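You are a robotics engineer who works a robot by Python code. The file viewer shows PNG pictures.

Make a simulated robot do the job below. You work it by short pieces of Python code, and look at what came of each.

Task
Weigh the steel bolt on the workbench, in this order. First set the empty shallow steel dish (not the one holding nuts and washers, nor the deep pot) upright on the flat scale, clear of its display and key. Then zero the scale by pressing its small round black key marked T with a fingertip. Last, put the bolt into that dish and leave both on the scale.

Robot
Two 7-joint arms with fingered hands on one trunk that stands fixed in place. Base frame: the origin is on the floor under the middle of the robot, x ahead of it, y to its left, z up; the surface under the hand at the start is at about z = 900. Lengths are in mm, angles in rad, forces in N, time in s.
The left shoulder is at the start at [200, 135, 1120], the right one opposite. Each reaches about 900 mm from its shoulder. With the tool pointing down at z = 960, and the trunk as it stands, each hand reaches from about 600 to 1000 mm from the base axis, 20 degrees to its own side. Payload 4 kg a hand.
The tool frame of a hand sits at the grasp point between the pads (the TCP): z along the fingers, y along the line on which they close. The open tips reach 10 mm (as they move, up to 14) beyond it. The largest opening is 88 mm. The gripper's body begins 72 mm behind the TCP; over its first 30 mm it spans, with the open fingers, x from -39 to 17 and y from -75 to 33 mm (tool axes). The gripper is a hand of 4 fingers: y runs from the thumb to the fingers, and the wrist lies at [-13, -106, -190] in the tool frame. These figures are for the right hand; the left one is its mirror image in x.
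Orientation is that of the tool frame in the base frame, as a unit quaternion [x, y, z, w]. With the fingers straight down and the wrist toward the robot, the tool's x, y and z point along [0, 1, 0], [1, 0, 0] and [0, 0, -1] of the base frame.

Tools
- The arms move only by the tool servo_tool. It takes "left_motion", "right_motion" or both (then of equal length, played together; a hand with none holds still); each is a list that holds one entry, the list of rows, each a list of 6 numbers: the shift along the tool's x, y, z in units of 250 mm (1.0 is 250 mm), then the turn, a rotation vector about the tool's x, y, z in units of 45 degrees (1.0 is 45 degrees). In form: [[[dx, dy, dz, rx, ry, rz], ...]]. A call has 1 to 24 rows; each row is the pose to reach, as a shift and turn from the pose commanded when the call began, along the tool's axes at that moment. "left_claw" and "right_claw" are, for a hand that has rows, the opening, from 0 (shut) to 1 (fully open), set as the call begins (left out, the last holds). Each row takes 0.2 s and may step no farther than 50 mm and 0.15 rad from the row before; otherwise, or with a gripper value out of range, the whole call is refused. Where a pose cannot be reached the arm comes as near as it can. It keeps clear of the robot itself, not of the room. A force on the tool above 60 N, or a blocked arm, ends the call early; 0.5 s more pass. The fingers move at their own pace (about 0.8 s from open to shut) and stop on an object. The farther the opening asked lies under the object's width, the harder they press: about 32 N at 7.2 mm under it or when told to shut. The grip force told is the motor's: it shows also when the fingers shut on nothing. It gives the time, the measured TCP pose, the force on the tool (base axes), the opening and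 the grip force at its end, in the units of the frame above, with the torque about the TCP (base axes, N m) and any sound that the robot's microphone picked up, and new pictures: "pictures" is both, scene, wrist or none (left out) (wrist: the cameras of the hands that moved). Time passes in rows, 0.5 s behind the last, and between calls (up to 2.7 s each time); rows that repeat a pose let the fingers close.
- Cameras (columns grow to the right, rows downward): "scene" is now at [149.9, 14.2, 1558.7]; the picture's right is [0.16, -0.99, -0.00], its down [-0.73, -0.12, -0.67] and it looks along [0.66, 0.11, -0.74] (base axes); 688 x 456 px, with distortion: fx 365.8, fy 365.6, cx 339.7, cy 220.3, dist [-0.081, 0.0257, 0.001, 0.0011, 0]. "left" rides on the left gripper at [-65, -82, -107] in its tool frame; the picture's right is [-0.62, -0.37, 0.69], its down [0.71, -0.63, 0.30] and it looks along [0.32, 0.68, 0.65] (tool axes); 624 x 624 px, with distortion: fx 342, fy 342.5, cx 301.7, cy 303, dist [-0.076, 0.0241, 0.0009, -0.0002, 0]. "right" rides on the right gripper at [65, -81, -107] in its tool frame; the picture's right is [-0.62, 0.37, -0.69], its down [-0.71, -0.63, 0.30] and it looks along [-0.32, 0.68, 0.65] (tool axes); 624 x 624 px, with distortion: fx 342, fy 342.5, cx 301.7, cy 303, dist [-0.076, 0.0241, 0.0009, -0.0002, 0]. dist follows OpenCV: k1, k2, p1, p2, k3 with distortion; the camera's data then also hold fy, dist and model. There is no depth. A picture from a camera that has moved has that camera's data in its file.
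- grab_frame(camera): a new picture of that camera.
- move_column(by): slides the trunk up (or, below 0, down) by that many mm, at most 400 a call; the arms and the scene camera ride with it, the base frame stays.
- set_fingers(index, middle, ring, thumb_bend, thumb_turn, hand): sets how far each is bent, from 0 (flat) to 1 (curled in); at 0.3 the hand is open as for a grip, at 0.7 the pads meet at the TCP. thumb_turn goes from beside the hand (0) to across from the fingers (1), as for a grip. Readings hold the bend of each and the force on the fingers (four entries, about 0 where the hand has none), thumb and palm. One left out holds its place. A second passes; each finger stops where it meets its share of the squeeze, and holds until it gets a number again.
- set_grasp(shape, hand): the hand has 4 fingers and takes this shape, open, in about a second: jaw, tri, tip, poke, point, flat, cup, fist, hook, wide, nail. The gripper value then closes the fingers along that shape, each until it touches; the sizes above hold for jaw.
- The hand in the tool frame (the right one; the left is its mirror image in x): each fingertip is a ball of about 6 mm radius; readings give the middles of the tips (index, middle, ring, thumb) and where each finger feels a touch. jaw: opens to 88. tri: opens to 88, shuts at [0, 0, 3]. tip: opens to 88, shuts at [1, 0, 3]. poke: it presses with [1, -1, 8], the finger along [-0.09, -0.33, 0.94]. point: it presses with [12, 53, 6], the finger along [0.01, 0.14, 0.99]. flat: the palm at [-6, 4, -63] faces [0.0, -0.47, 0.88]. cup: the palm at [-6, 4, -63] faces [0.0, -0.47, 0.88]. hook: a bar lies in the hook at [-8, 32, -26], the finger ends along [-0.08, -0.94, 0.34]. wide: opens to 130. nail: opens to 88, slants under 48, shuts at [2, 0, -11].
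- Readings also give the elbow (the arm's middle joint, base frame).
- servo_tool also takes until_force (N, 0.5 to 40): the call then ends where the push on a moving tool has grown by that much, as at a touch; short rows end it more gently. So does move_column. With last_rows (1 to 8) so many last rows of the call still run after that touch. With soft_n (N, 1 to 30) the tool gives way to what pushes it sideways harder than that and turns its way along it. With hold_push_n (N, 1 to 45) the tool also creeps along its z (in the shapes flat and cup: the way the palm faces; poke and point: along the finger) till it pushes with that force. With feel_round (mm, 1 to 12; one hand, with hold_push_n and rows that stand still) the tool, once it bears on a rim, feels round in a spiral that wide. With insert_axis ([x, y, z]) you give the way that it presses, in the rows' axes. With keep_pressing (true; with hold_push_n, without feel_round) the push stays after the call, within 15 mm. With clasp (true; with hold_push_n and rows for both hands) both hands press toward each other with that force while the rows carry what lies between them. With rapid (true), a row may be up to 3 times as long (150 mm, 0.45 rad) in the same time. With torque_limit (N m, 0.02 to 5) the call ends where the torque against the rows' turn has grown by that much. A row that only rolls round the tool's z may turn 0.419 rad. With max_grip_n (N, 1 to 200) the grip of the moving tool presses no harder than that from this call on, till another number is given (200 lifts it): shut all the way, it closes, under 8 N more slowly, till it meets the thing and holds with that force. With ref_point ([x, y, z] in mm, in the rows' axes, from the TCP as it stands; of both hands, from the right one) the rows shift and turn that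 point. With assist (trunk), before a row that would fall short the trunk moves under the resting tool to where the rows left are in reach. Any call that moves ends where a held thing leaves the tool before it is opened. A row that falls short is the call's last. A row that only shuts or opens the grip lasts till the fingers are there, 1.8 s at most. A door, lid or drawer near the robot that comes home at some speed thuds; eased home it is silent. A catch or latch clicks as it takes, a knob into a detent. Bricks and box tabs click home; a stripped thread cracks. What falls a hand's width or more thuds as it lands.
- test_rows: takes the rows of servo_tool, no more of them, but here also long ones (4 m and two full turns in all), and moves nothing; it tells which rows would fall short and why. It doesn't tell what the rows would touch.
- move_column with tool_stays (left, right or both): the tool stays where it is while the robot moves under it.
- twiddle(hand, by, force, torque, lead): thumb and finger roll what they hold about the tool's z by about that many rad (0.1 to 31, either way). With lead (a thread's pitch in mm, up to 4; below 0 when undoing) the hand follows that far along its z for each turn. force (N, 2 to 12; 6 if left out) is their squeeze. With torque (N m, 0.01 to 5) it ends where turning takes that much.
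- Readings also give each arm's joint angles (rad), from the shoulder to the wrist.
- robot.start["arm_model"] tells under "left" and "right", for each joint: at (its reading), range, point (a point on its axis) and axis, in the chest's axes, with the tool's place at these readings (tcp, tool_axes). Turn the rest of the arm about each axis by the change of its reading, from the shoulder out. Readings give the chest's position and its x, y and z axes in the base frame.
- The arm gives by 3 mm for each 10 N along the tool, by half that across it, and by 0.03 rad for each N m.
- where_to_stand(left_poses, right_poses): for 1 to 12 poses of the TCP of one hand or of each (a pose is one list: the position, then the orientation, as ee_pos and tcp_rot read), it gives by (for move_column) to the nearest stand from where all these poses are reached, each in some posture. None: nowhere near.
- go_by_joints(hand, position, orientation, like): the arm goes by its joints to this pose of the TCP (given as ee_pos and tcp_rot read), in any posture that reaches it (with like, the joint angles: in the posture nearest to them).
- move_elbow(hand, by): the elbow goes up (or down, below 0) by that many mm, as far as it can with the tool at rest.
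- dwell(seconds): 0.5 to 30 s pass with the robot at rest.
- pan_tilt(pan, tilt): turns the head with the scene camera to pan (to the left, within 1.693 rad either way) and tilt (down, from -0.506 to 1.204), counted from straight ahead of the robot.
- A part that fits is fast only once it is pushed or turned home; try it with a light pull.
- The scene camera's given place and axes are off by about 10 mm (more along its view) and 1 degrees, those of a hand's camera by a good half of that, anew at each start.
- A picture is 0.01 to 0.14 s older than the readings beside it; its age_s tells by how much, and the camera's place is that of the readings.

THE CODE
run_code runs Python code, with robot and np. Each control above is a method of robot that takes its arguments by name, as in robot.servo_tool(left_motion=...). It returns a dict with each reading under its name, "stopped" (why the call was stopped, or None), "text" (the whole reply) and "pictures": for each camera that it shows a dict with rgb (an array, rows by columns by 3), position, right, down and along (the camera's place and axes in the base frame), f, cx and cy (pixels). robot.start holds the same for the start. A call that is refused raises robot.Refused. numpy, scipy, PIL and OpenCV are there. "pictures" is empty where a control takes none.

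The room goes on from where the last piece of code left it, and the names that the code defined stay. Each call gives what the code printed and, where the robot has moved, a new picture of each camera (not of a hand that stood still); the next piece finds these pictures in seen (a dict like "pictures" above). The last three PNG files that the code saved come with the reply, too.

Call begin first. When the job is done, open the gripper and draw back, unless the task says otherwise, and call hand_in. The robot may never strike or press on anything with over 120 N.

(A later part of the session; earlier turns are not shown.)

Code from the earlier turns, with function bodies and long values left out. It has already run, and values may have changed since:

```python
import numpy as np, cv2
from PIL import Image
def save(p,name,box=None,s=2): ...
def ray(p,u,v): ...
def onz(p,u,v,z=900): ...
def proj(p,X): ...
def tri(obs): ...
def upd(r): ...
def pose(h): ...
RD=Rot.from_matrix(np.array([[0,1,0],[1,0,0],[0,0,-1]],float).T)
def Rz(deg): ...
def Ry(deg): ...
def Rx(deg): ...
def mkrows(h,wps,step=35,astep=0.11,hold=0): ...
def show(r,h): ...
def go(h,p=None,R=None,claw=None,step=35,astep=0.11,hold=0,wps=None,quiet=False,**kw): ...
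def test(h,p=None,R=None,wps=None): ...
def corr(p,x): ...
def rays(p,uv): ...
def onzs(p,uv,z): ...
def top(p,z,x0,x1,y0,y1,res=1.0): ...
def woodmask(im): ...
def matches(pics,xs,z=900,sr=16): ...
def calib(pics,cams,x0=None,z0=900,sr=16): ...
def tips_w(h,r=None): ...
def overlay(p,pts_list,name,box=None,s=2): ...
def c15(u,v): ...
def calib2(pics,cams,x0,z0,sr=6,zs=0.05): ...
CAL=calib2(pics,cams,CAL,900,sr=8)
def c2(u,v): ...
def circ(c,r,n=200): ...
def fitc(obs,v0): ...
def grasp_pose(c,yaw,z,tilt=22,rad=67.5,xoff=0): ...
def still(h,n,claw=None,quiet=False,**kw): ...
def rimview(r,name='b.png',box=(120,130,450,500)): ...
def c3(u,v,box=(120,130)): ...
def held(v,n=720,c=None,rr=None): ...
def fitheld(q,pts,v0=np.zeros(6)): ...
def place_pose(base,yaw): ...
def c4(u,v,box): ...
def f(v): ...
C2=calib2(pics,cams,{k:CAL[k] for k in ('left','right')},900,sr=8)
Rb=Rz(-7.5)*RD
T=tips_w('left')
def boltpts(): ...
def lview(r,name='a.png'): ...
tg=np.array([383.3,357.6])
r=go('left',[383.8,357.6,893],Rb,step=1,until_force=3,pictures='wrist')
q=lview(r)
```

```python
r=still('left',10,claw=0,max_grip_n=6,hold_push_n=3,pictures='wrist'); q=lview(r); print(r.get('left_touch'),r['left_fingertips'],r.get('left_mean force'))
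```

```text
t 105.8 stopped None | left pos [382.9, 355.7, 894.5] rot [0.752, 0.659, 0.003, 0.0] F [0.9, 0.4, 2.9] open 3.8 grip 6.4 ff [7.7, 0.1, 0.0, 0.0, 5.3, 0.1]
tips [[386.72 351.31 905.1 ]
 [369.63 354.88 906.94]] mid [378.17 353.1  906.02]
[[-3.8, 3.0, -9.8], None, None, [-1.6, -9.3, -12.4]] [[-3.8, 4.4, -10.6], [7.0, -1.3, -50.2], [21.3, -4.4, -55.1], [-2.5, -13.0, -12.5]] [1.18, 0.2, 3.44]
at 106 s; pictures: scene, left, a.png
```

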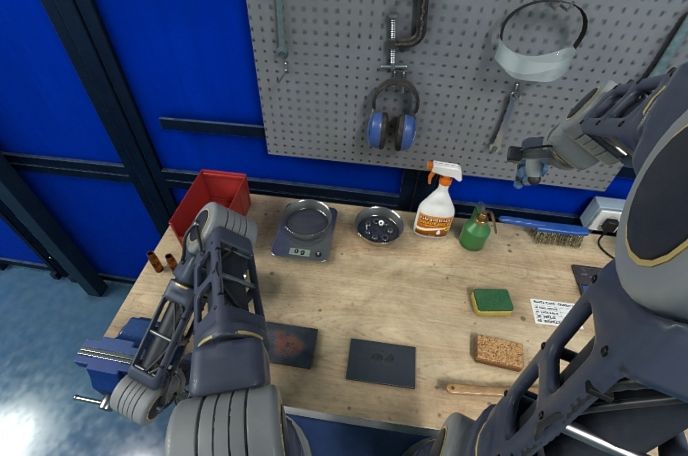

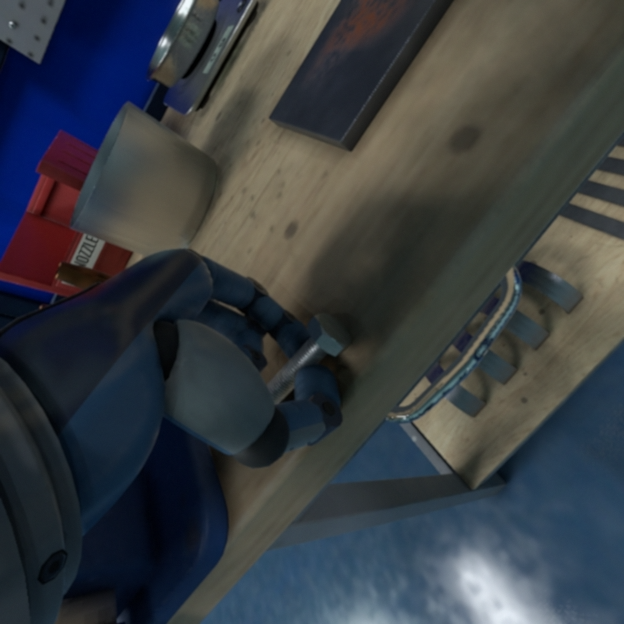

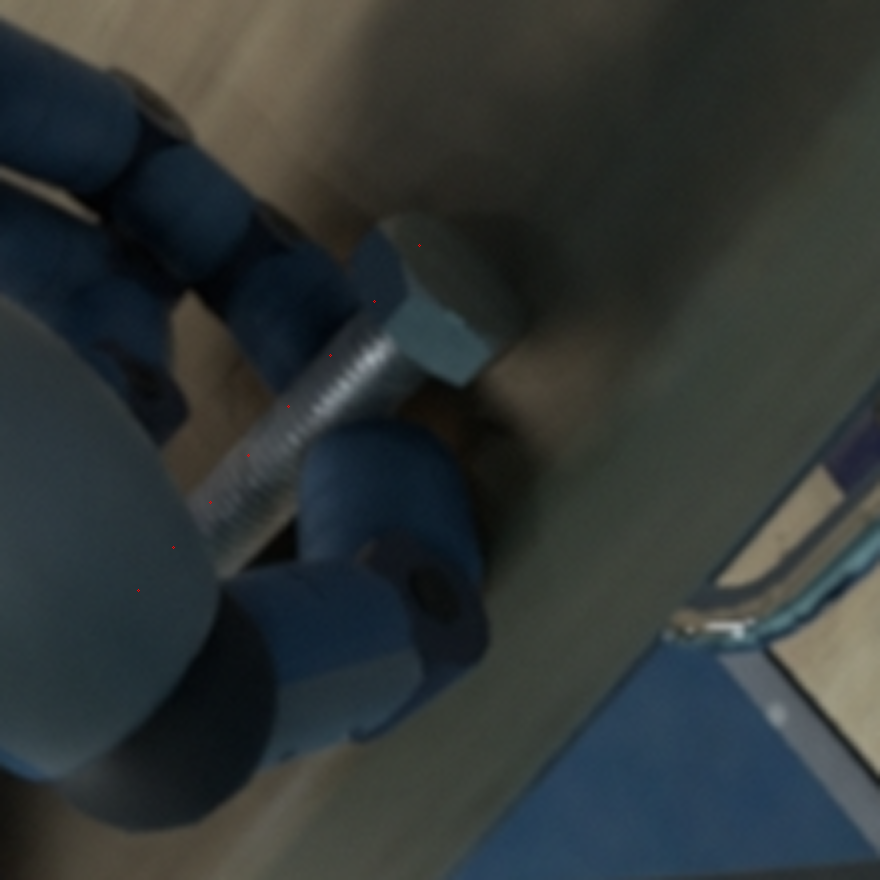

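```python
p,R=pose('left')
r=go('left',p+[0,0,11],R,step=4,hold=3,pictures='wrist'); q=lview(r); print(r.get('left_touch'),r['left_fingertips'],r.get('left_mean force'))
```

```text
t 107.1 stopped None | left pos [382.0, 356.1, 905.4] rot [0.752, 0.659, 0.002, -0.001] F [0.0, -0.3, -1.2] open 3.1 grip 5.9 ff [4.9, 0.0, 0.1, 0.0, 4.9, 0.1]
tips [[386.08 352.69 915.49]
 [369.69 356.17 915.88]] mid [377.88 354.43 915.69]
[[-2.8, 1.7, -10.0], None, None, [-2.5, -8.9, -12.0]] [[-2.8, 4.5, -10.1], [7.0, -1.3, -50.2], [21.3, -4.4, -55.1], [-1.5, -12.2, -10.5]] [0.05, -0.15, 0.11]
at 107 s; pictures: scene, left, a.png
```

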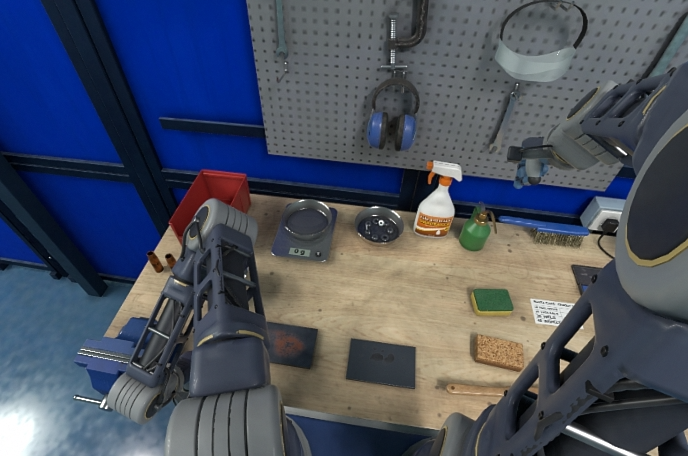

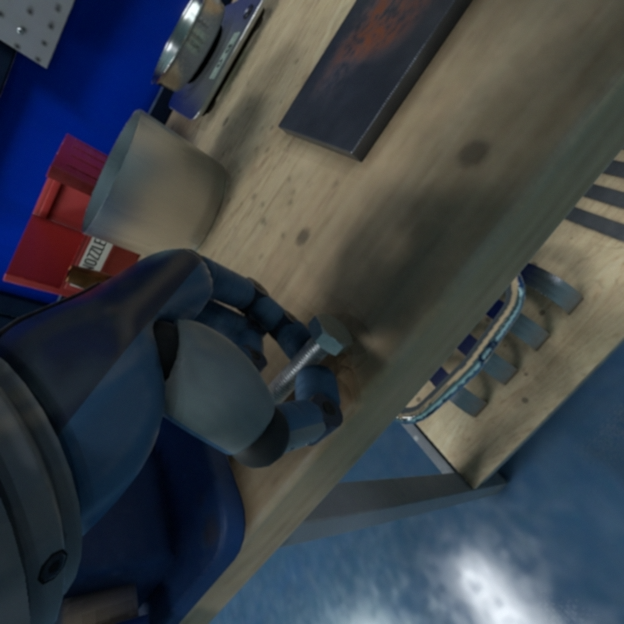

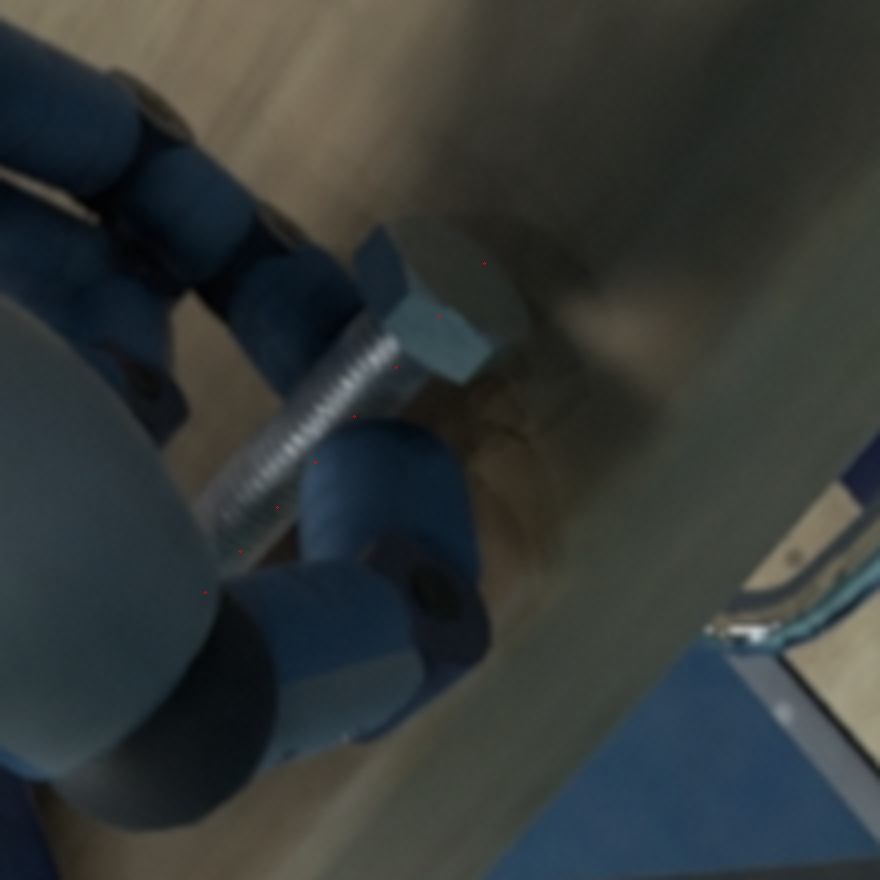

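```python
wA=[([420,350,925],Rb),([470,335,965],Rb),([540,275,1005],Rb)]
wB=[([650,220,1015],Rb),([800,208,1010],Rb),([875,208,1000],Rb)]
t=test('left',wps=wA+wB+[([877,208,925],Rb)])
if 'every row is in reach' in t['text']:
    r=go('left',wps=wA,step=11,pictures='wrist'); q=lview(r); print(r.get('left_touch'),r['left_joint angles'],r['left_elbow'])
```

```text
every row is in reach
left fingertips at the last pose, as now bent (base frame): [[881.0, 204.0, 935.0], [876.0, 215.0, 975.0], [876.0, 229.0, 980.0], [864.0, 208.0, 936.0]]
t 111.6 stopped None | left pos [541.0, 275.3, 1005.4] rot [0.752, 0.659, 0.002, -0.001] F [-0.3, 1.4, -0.3] open 3.1 grip 5.5 ff [4.8, 0.0, 0.0, 0.0, 4.7, 0.0]
tips [[ 545.08  271.89 1015.49]
 [ 528.69  275.37 1015.88]] mid [ 536.88  273.63 1015.69]
[[-3.2, 1.3, -10.8], None, None, [-1.6, -9.7, -12.2]] [-0.155, 1.159, -0.815, 2.426, 2.335, 1.299, -2.611] [540.7, 109.8, 1428.7]
at 112 s; pictures: scene, left, a.png
```

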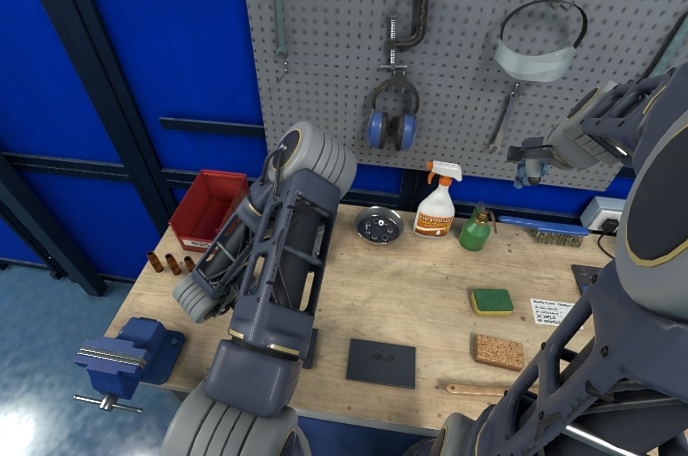

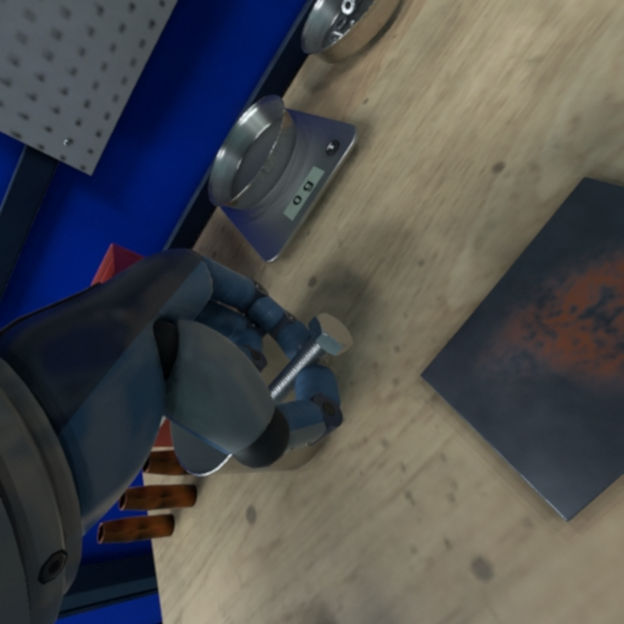

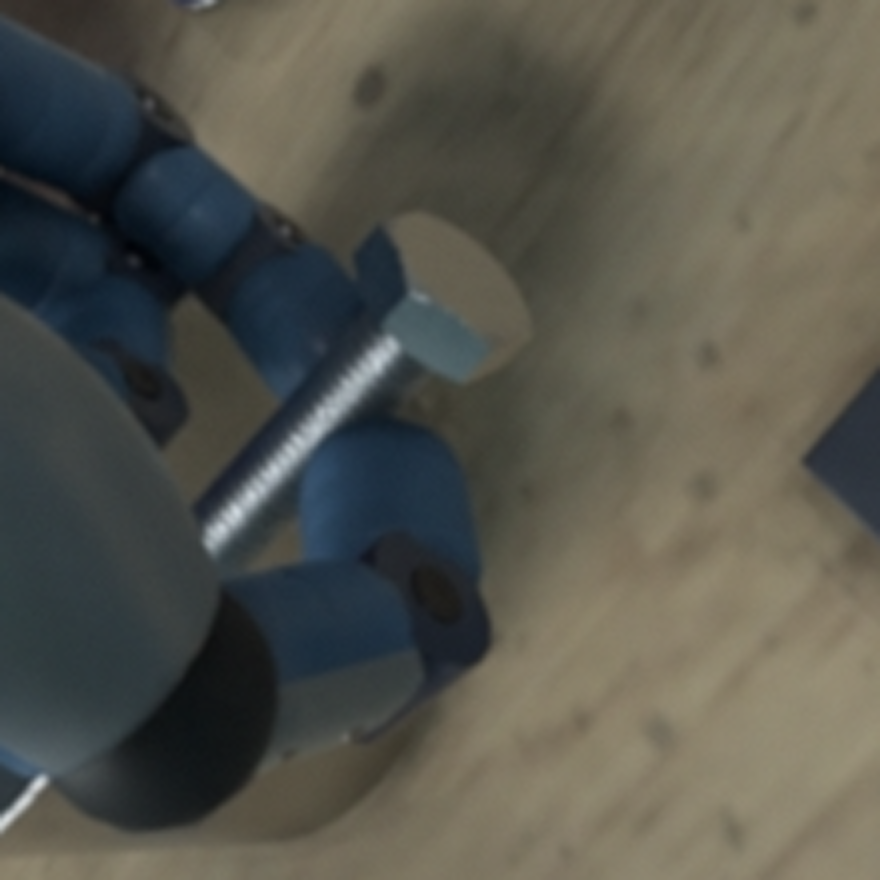

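```python
r=go('left',wps=[([650,220,1015],Rb),([800,208,1010],Rb),([879,206,1000],Rb)],step=17,hold=1,pictures='wrist'); print(r.get('left_touch'),r['left_joint angles'],r['left_elbow'])
q=corr(r['pictures']['left'],CAL['left'])
overlay(q,[(proj(q,circ([875,208,960.5],74,60)),(255,0,0),0.4)],'a.png',(150,150,600,624),2.5)
```

```text
t 116.4 stopped None | left pos [878.3, 204.5, 999.8] rot [0.751, 0.66, 0.001, -0.002] F [-0.3, 0.7, 0.0] open 2.9 grip 5.7 ff [4.8, 0.1, 0.1, 0.0, 4.8, 0.1]
[[-3.9, 0.1, -10.1], None, None, [-3.2, -8.8, -10.4]] [-0.176, 1.295, -0.635, 1.257, 1.77, 0.569, -1.515] [555.5, 92.2, 1381.8]
at 116 s; pictures: scene, left, a.png
```

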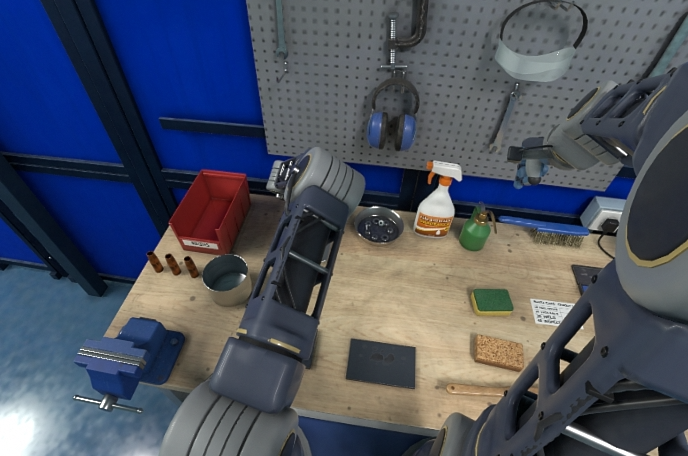

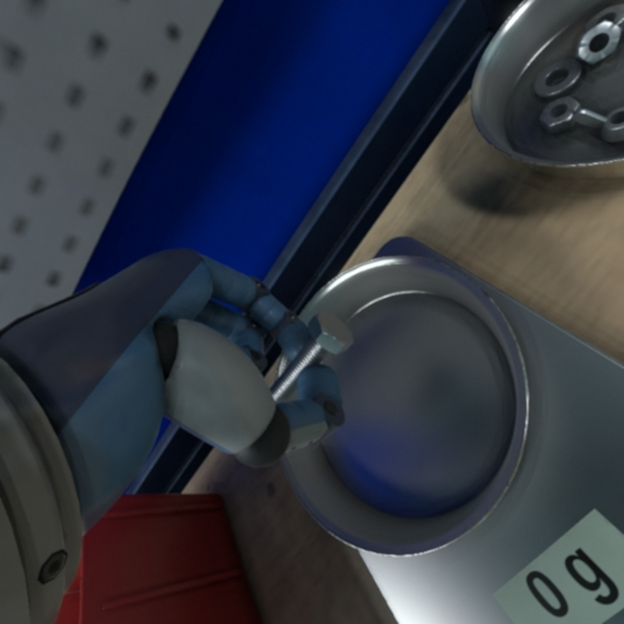

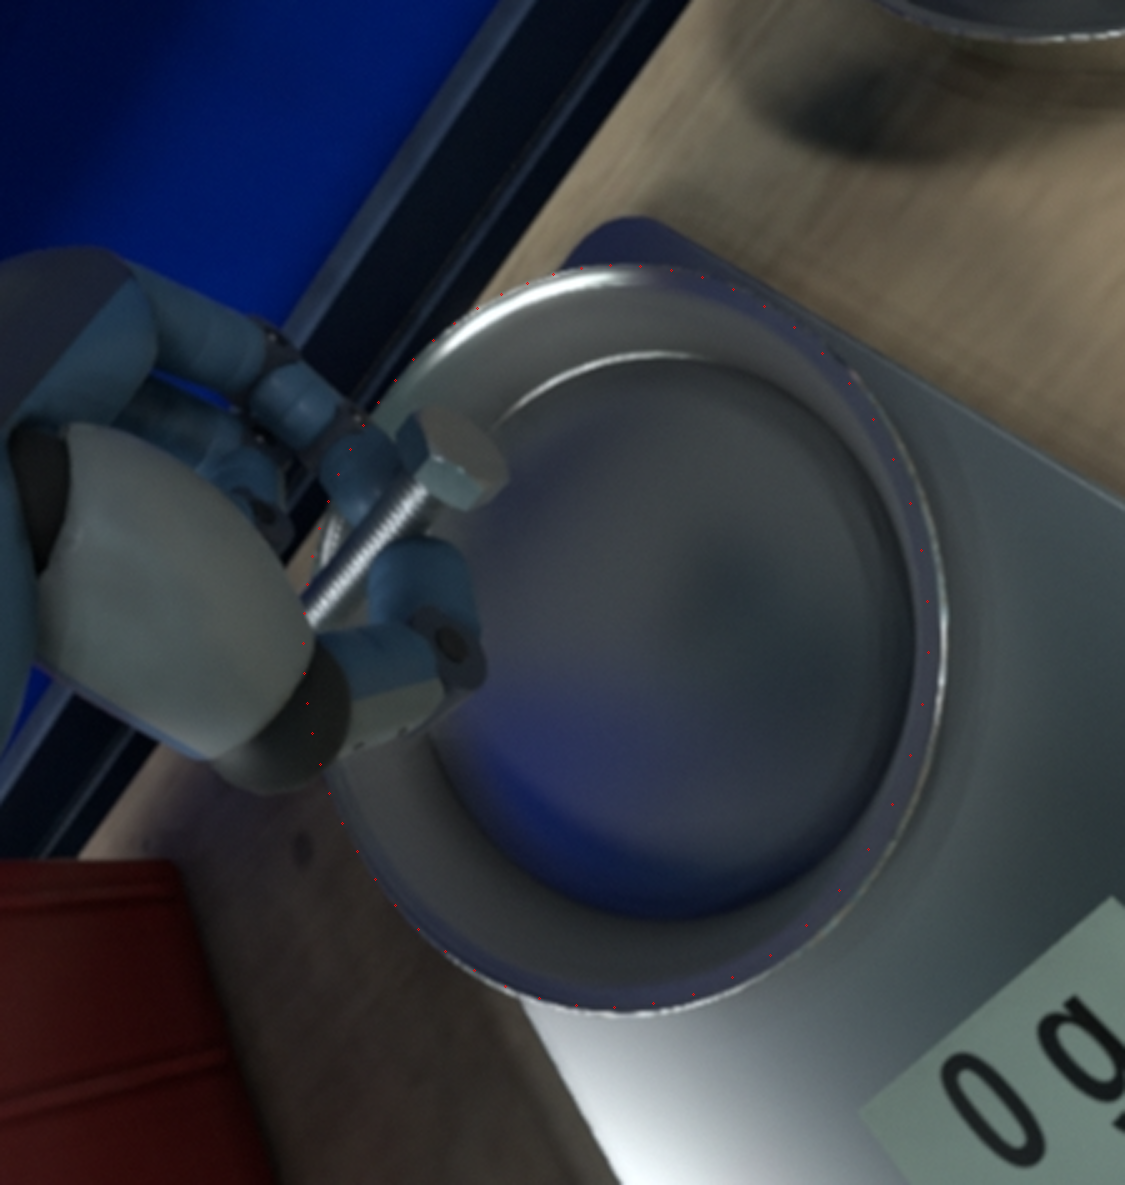

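```python
r=go('left',[879,206,938],Rb,step=6,hold=1,until_force=4)
if not r['stopped']:
    r=go('left',[879,206,914.5],Rb,step=1.1,until_force=2.5,pictures='wrist'); print(r.get('left_touch'))
g=robot.grab_frame(camera='right'); save(g['pictures']['right'],'a.png',(0,0,200,240),4)
```

```text
t 119.4 stopped None | left pos [879.2, 206.2, 935.9] rot [0.751, 0.66, -0.002, 0.001] F [0.6, 0.7, -0.9] open 2.9 grip 5.5 ff [4.8, 0.1, 0.1, 0.0, 4.9, 0.0]
t 122.4 stopped stopped in row 12 (left hand): the force on the tool changed by as much as was asked; the commanded pose now lies on the row's line, as far along as the tool got | left pos [880.2, 207.2, 927.0] rot [0.752, 0.659, -0.002, 0.001] F [-1.0, 0.9, 1.1] open 3.6 grip 6.1 ff [5.6, 0.0, 0.0, 0.0, 6.2, 0.0]
[[-3.6, 0.3, -11.4], None, None, [-3.7, -9.2, -10.7]]
at 122 s; pictures: scene, left, a.png
```

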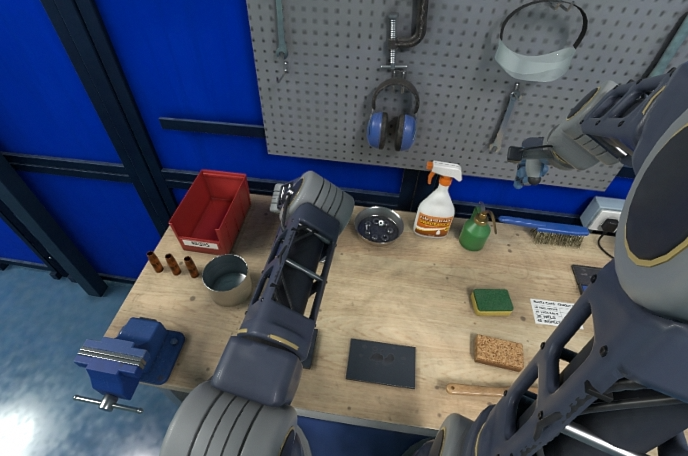

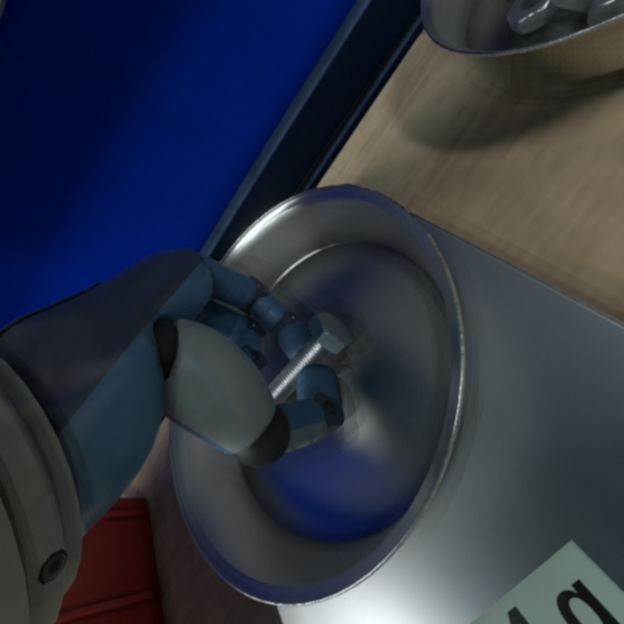

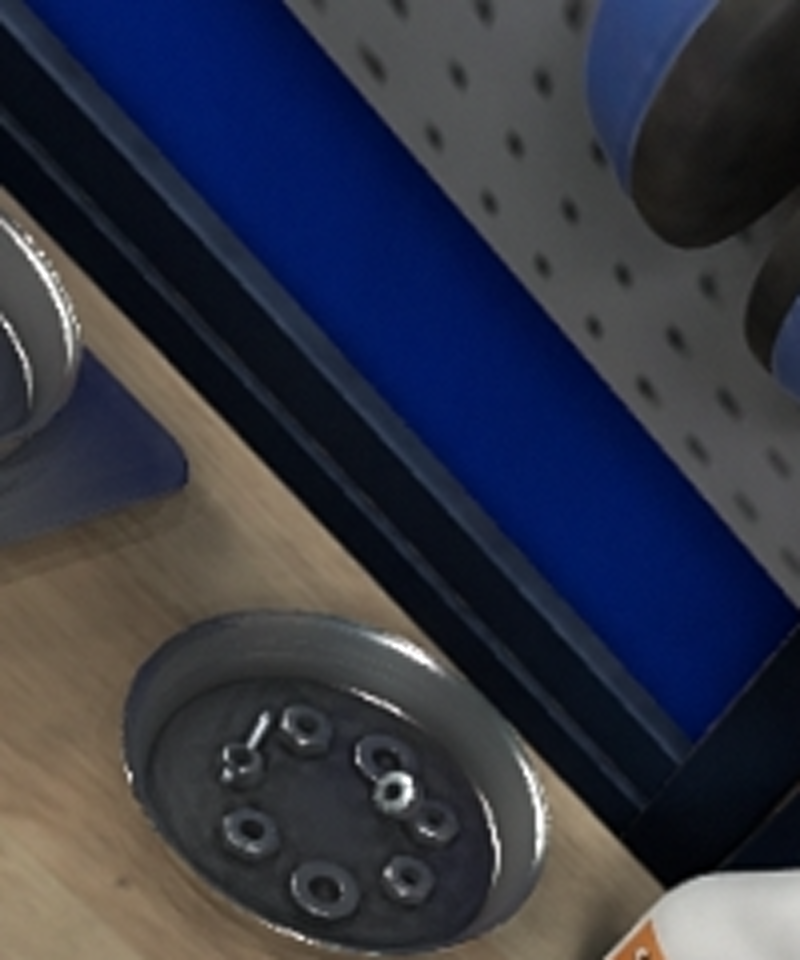

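```python
p,R=pose('left')
r=go('left',p+[0,0,1.0],R,claw=22/88,hold=8,pictures='wrist'); print(r.get('left_touch'),r['left_fingertips'],r['text'][-60:])
save(r['pictures']['left'],'a.png',(150,170,480,560),3)
if r['left_opening']>15:
    r=go('left',wps=[(p+[0,0,15],R),(p+[0,0,70],R)],step=7,pictures='wrist'); print(r['text'][-60:])
```

```text
t 124.2 stopped None | left pos [880.8, 207.3, 927.6] rot [0.752, 0.659, -0.001, 0.002] F [-0.6, -0.7, 0.1] open 22.3 grip 0.1 ff [0.0, 0.0, 0.0, 0.0, 0.0, 0.0]
None [[-2.2, 17.5, -10.1], [6.7, -3.1, -40.1], [20.8, -5.3, -47.5], [-1.6, -16.6, -11.1]] .0, 0.0], [0.0016, 0.0, 1.0]]
head pan, tilt: [0.157, 0.833]
t 126.8 stopped None | left pos [878.3, 206.7, 996.1] rot [0.752, 0.659, -0.001, 0.001] F [1.0, 0.4, 0.6] open 22.3 grip 0.1 ff [0.1, 0.0, 0.0, 0.0, 0.0, 0.0]
.0, 0.0], [0.0016, 0.0, 1.0]]
head pan, tilt: [0.157, 0.833]
at 127 s; pictures: scene, left, a.png
```

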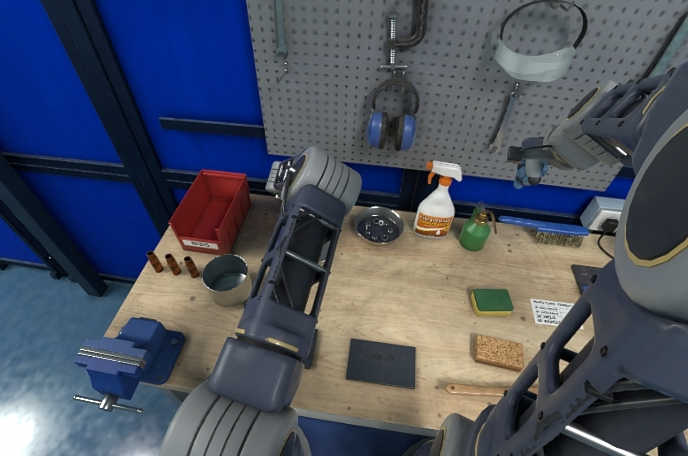

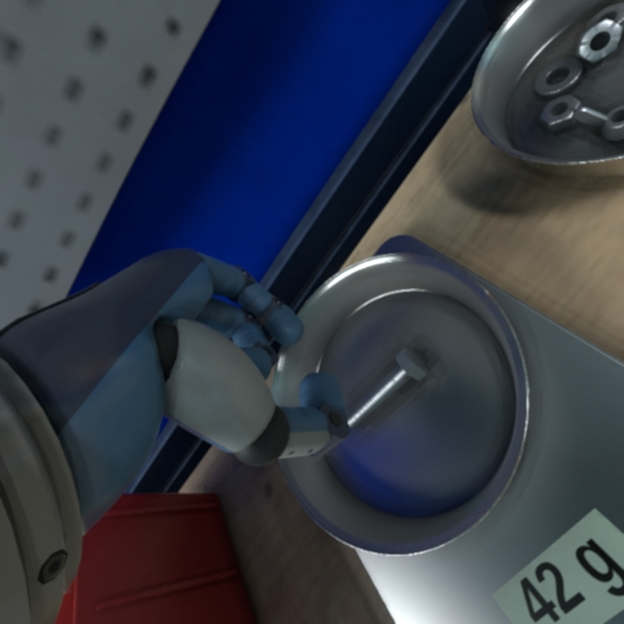

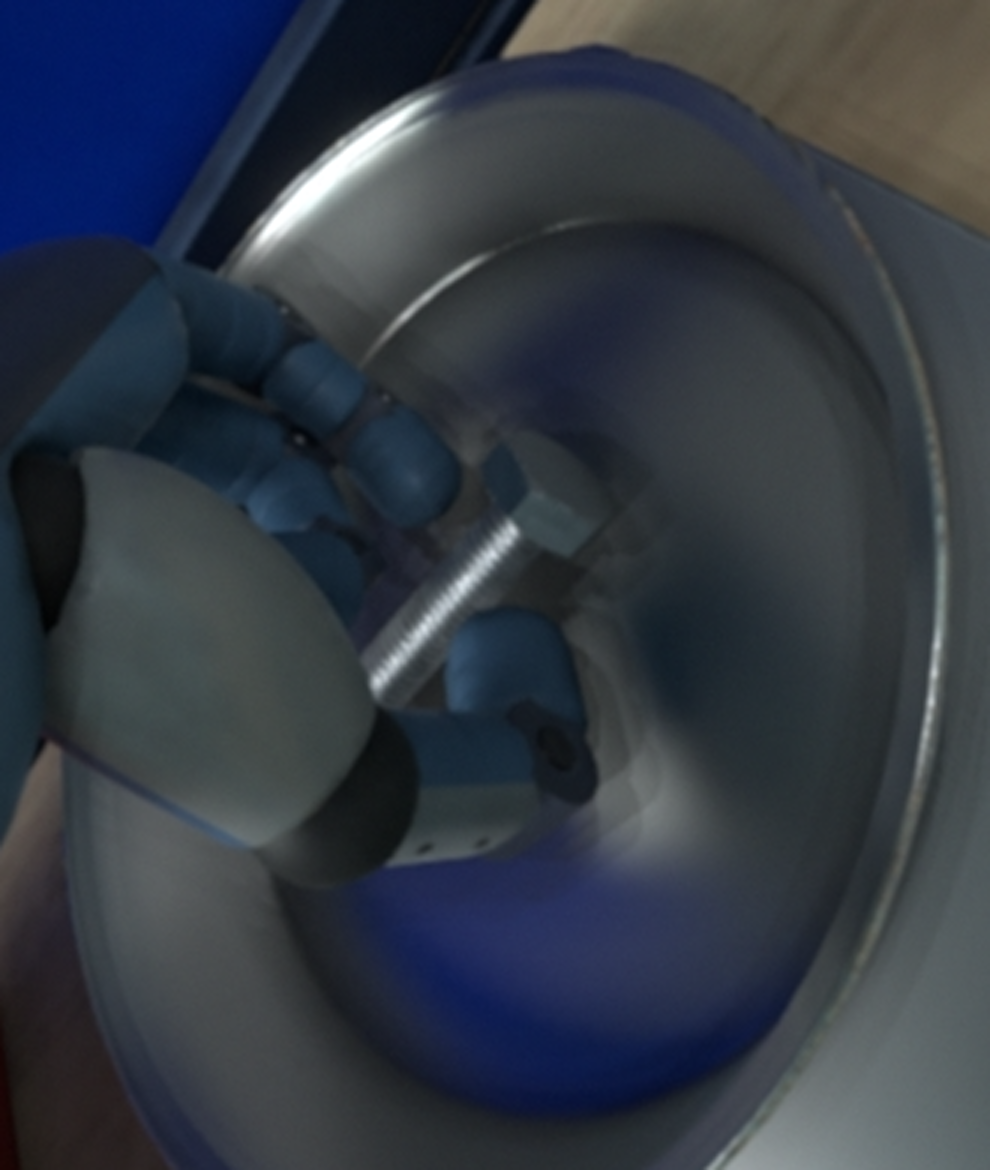

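```python
wps=[([820,230,1080],Rb),([700,300,1220],Rz(0)*Ry(10)*RD)]
t=test('left',wps=wps)
if 'every row is in reach' in t['text']:
    r=go('left',wps=wps,step=22,claw=1.0,max_grip_n=200); print(r['left_joint angles'],r['left_elbow'])
upd(robot.set_grasp(shape='jaw',hand='left')); upd(robot.set_grasp(shape='jaw',hand='right'))
r=upd(robot.dwell(seconds=3)); show(r,'left'); show(r,'right')
g=robot.grab_frame(camera='left'); save(g['pictures']['left'],'a.png',s=2)
q=corr(g['pictures']['left'],CAL['left']); Image.fromarray(top(q,935,720,1000,90,330,0.3)).save('b.png')
g=robot.grab_frame(camera='scene'); save(g['pictures']['scene'],'c.png',s=2)
```

```text
every row is in reach
left fingertips at the last pose, as now bent (base frame): [[719.0, 299.0, 1228.0], [705.0, 308.0, 1261.0], [703.0, 322.0, 1269.0], [686.0, 299.0, 1235.0]]
t 130.1 stopped None | left pos [700.4, 300.8, 1222.3] rot [0.707, 0.702, -0.064, -0.062] F [0.6, 0.2, 1.1] open 83.5 grip 0.0 ff [0.0, 0.0, 0.0, 0.0, 0.0, 0.1]
[-0.298, 0.703, -0.988, 1.812, 1.229, 0.817, -1.309] [447.1, 90.1, 1573.1]
t 134.9 stopped None | left pos [700.7, 300.6, 1222.1] rot [0.707, 0.702, -0.064, -0.062] F [-0.3, 0.3, -0.6] open 87.1 grip 0.1 ff [0.0, 0.0, 0.0, 0.1, 0.0, 0.0]
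t 134.9 stopped None | right pos [640.7, -228.6, 1360.4] rot [0.708, 0.706, -0.002, 0.001] F [-0.5, 0.5, 0.7] open 81.8 grip 0.1 ff [0.0, 0.0, 0.0, 0.0, 0.0, 0.0]
at 137 s; pictures: scene, right, left, a.png, b.png, c.png
```

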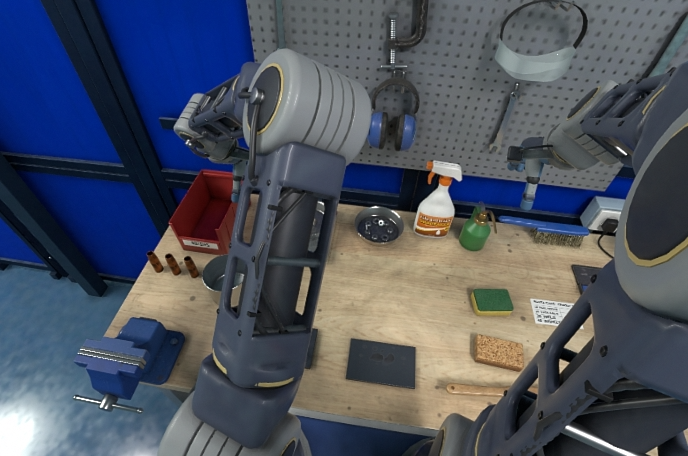

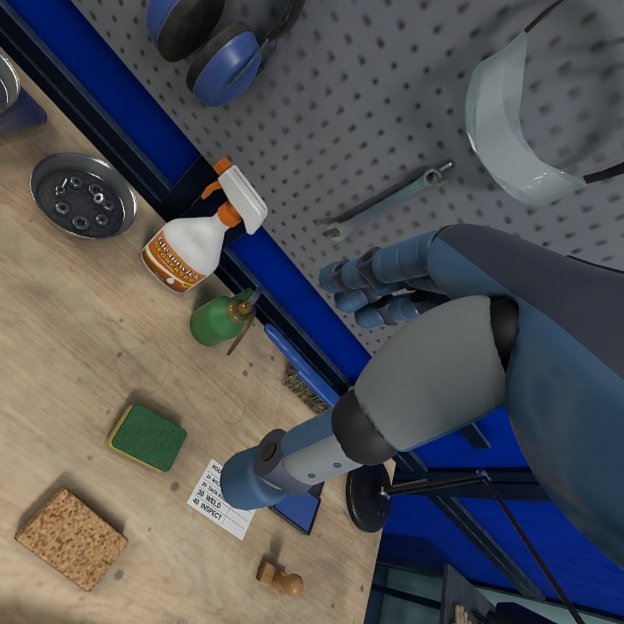

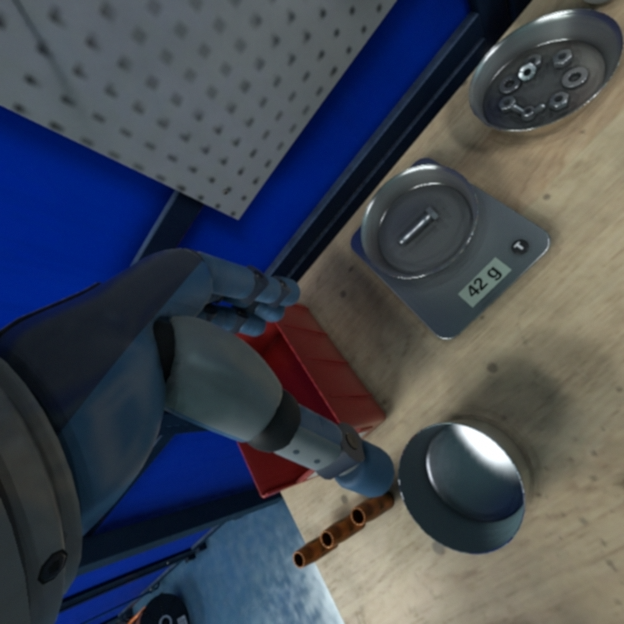

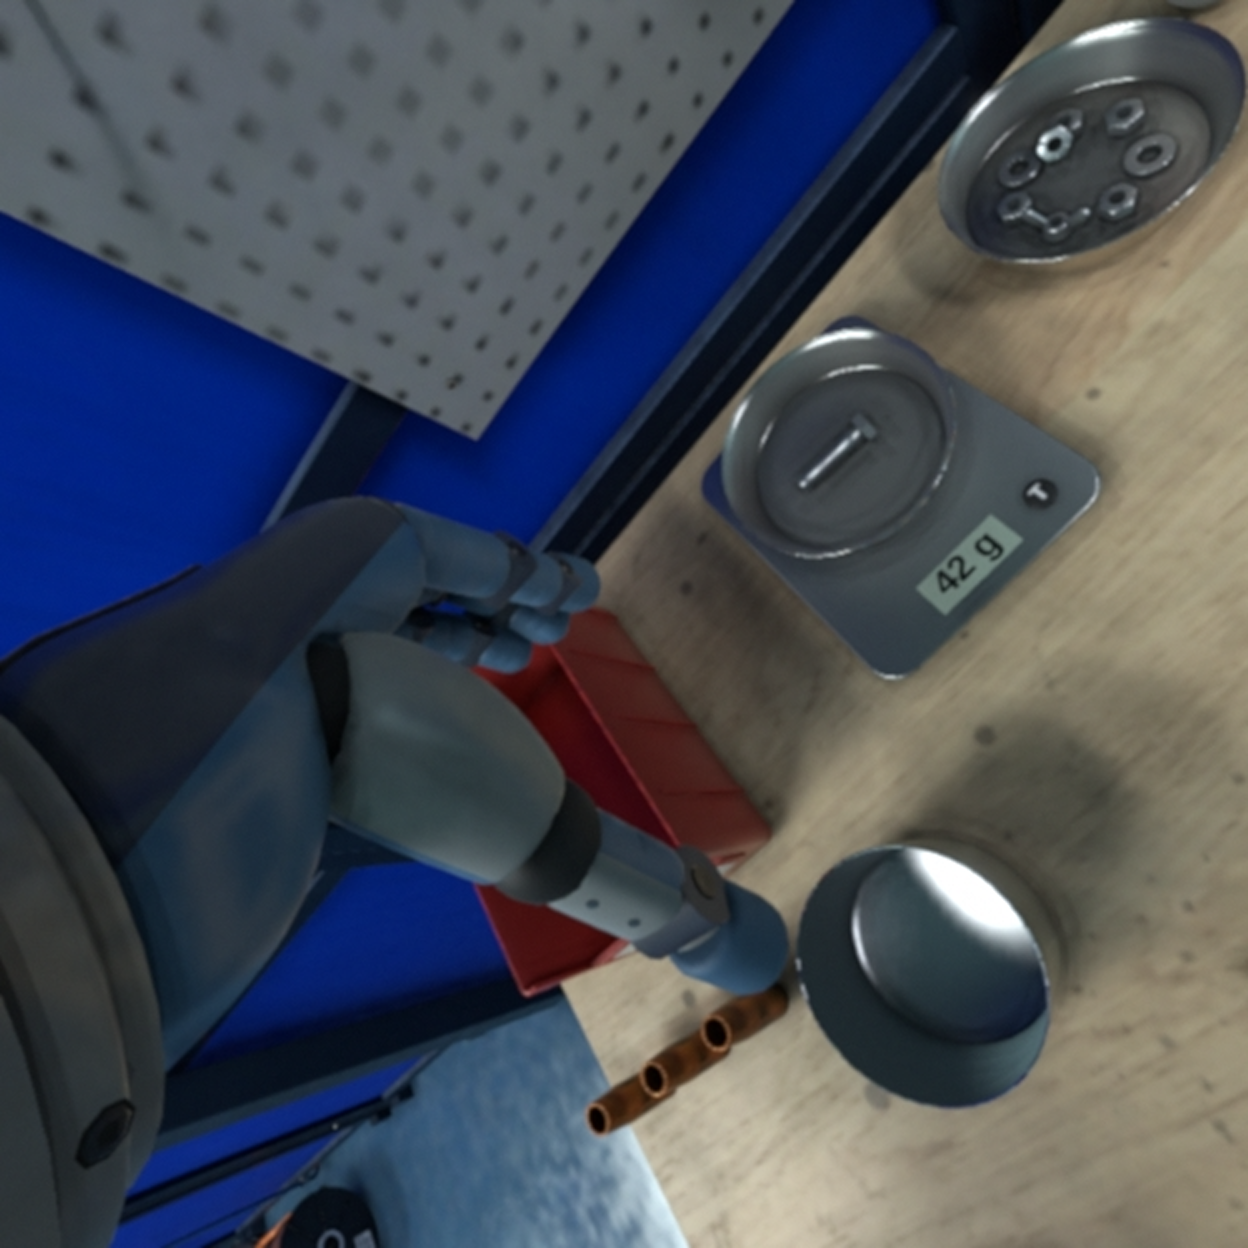

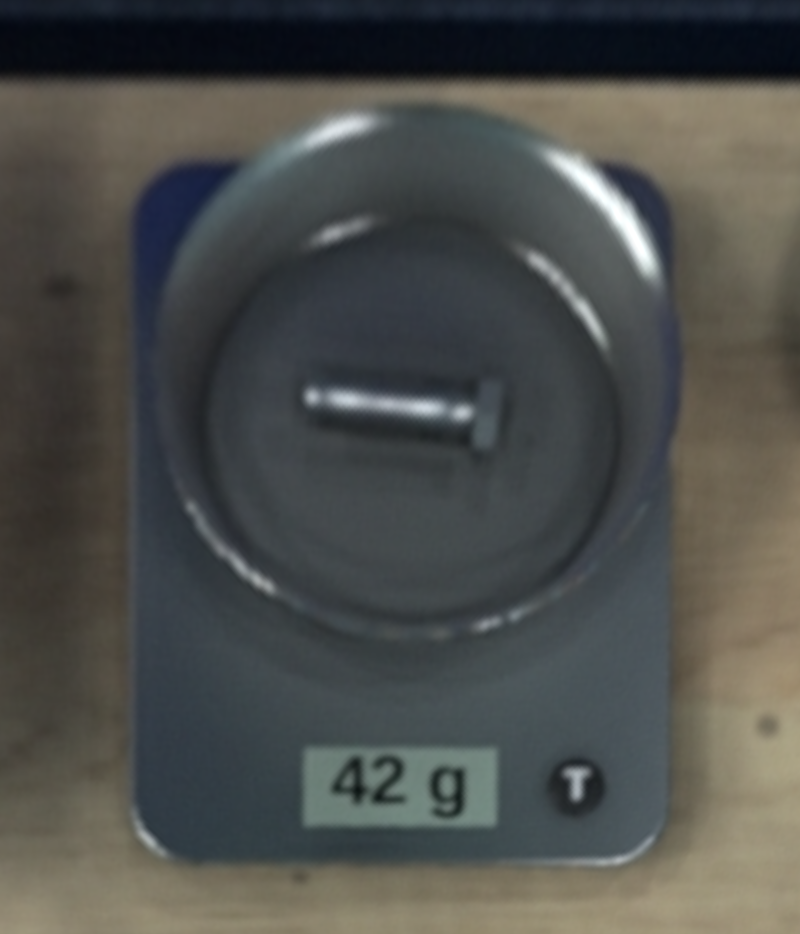

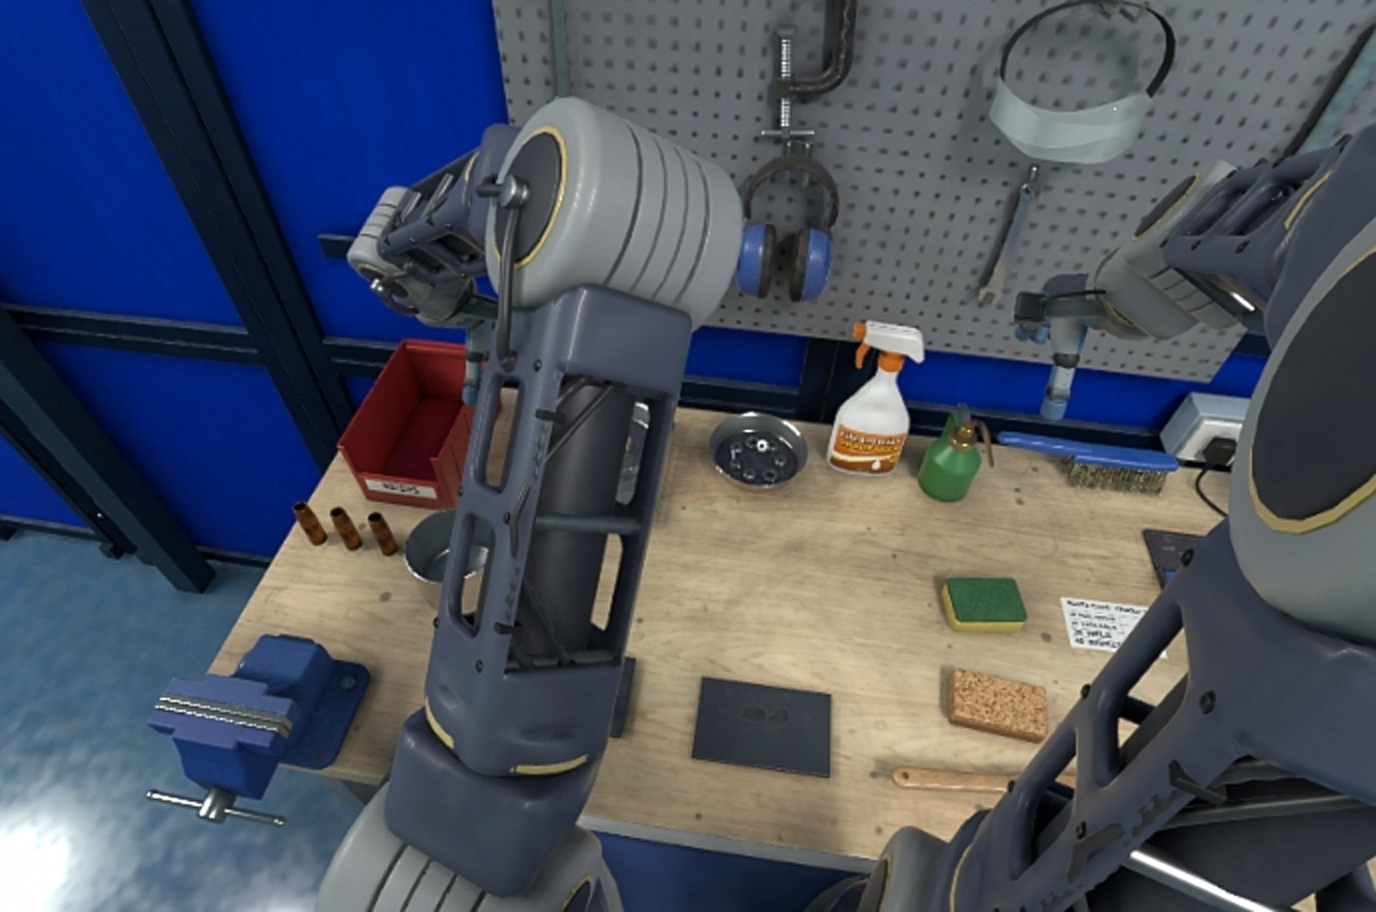

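Request:
hand_in()

```text
Handed in.
```

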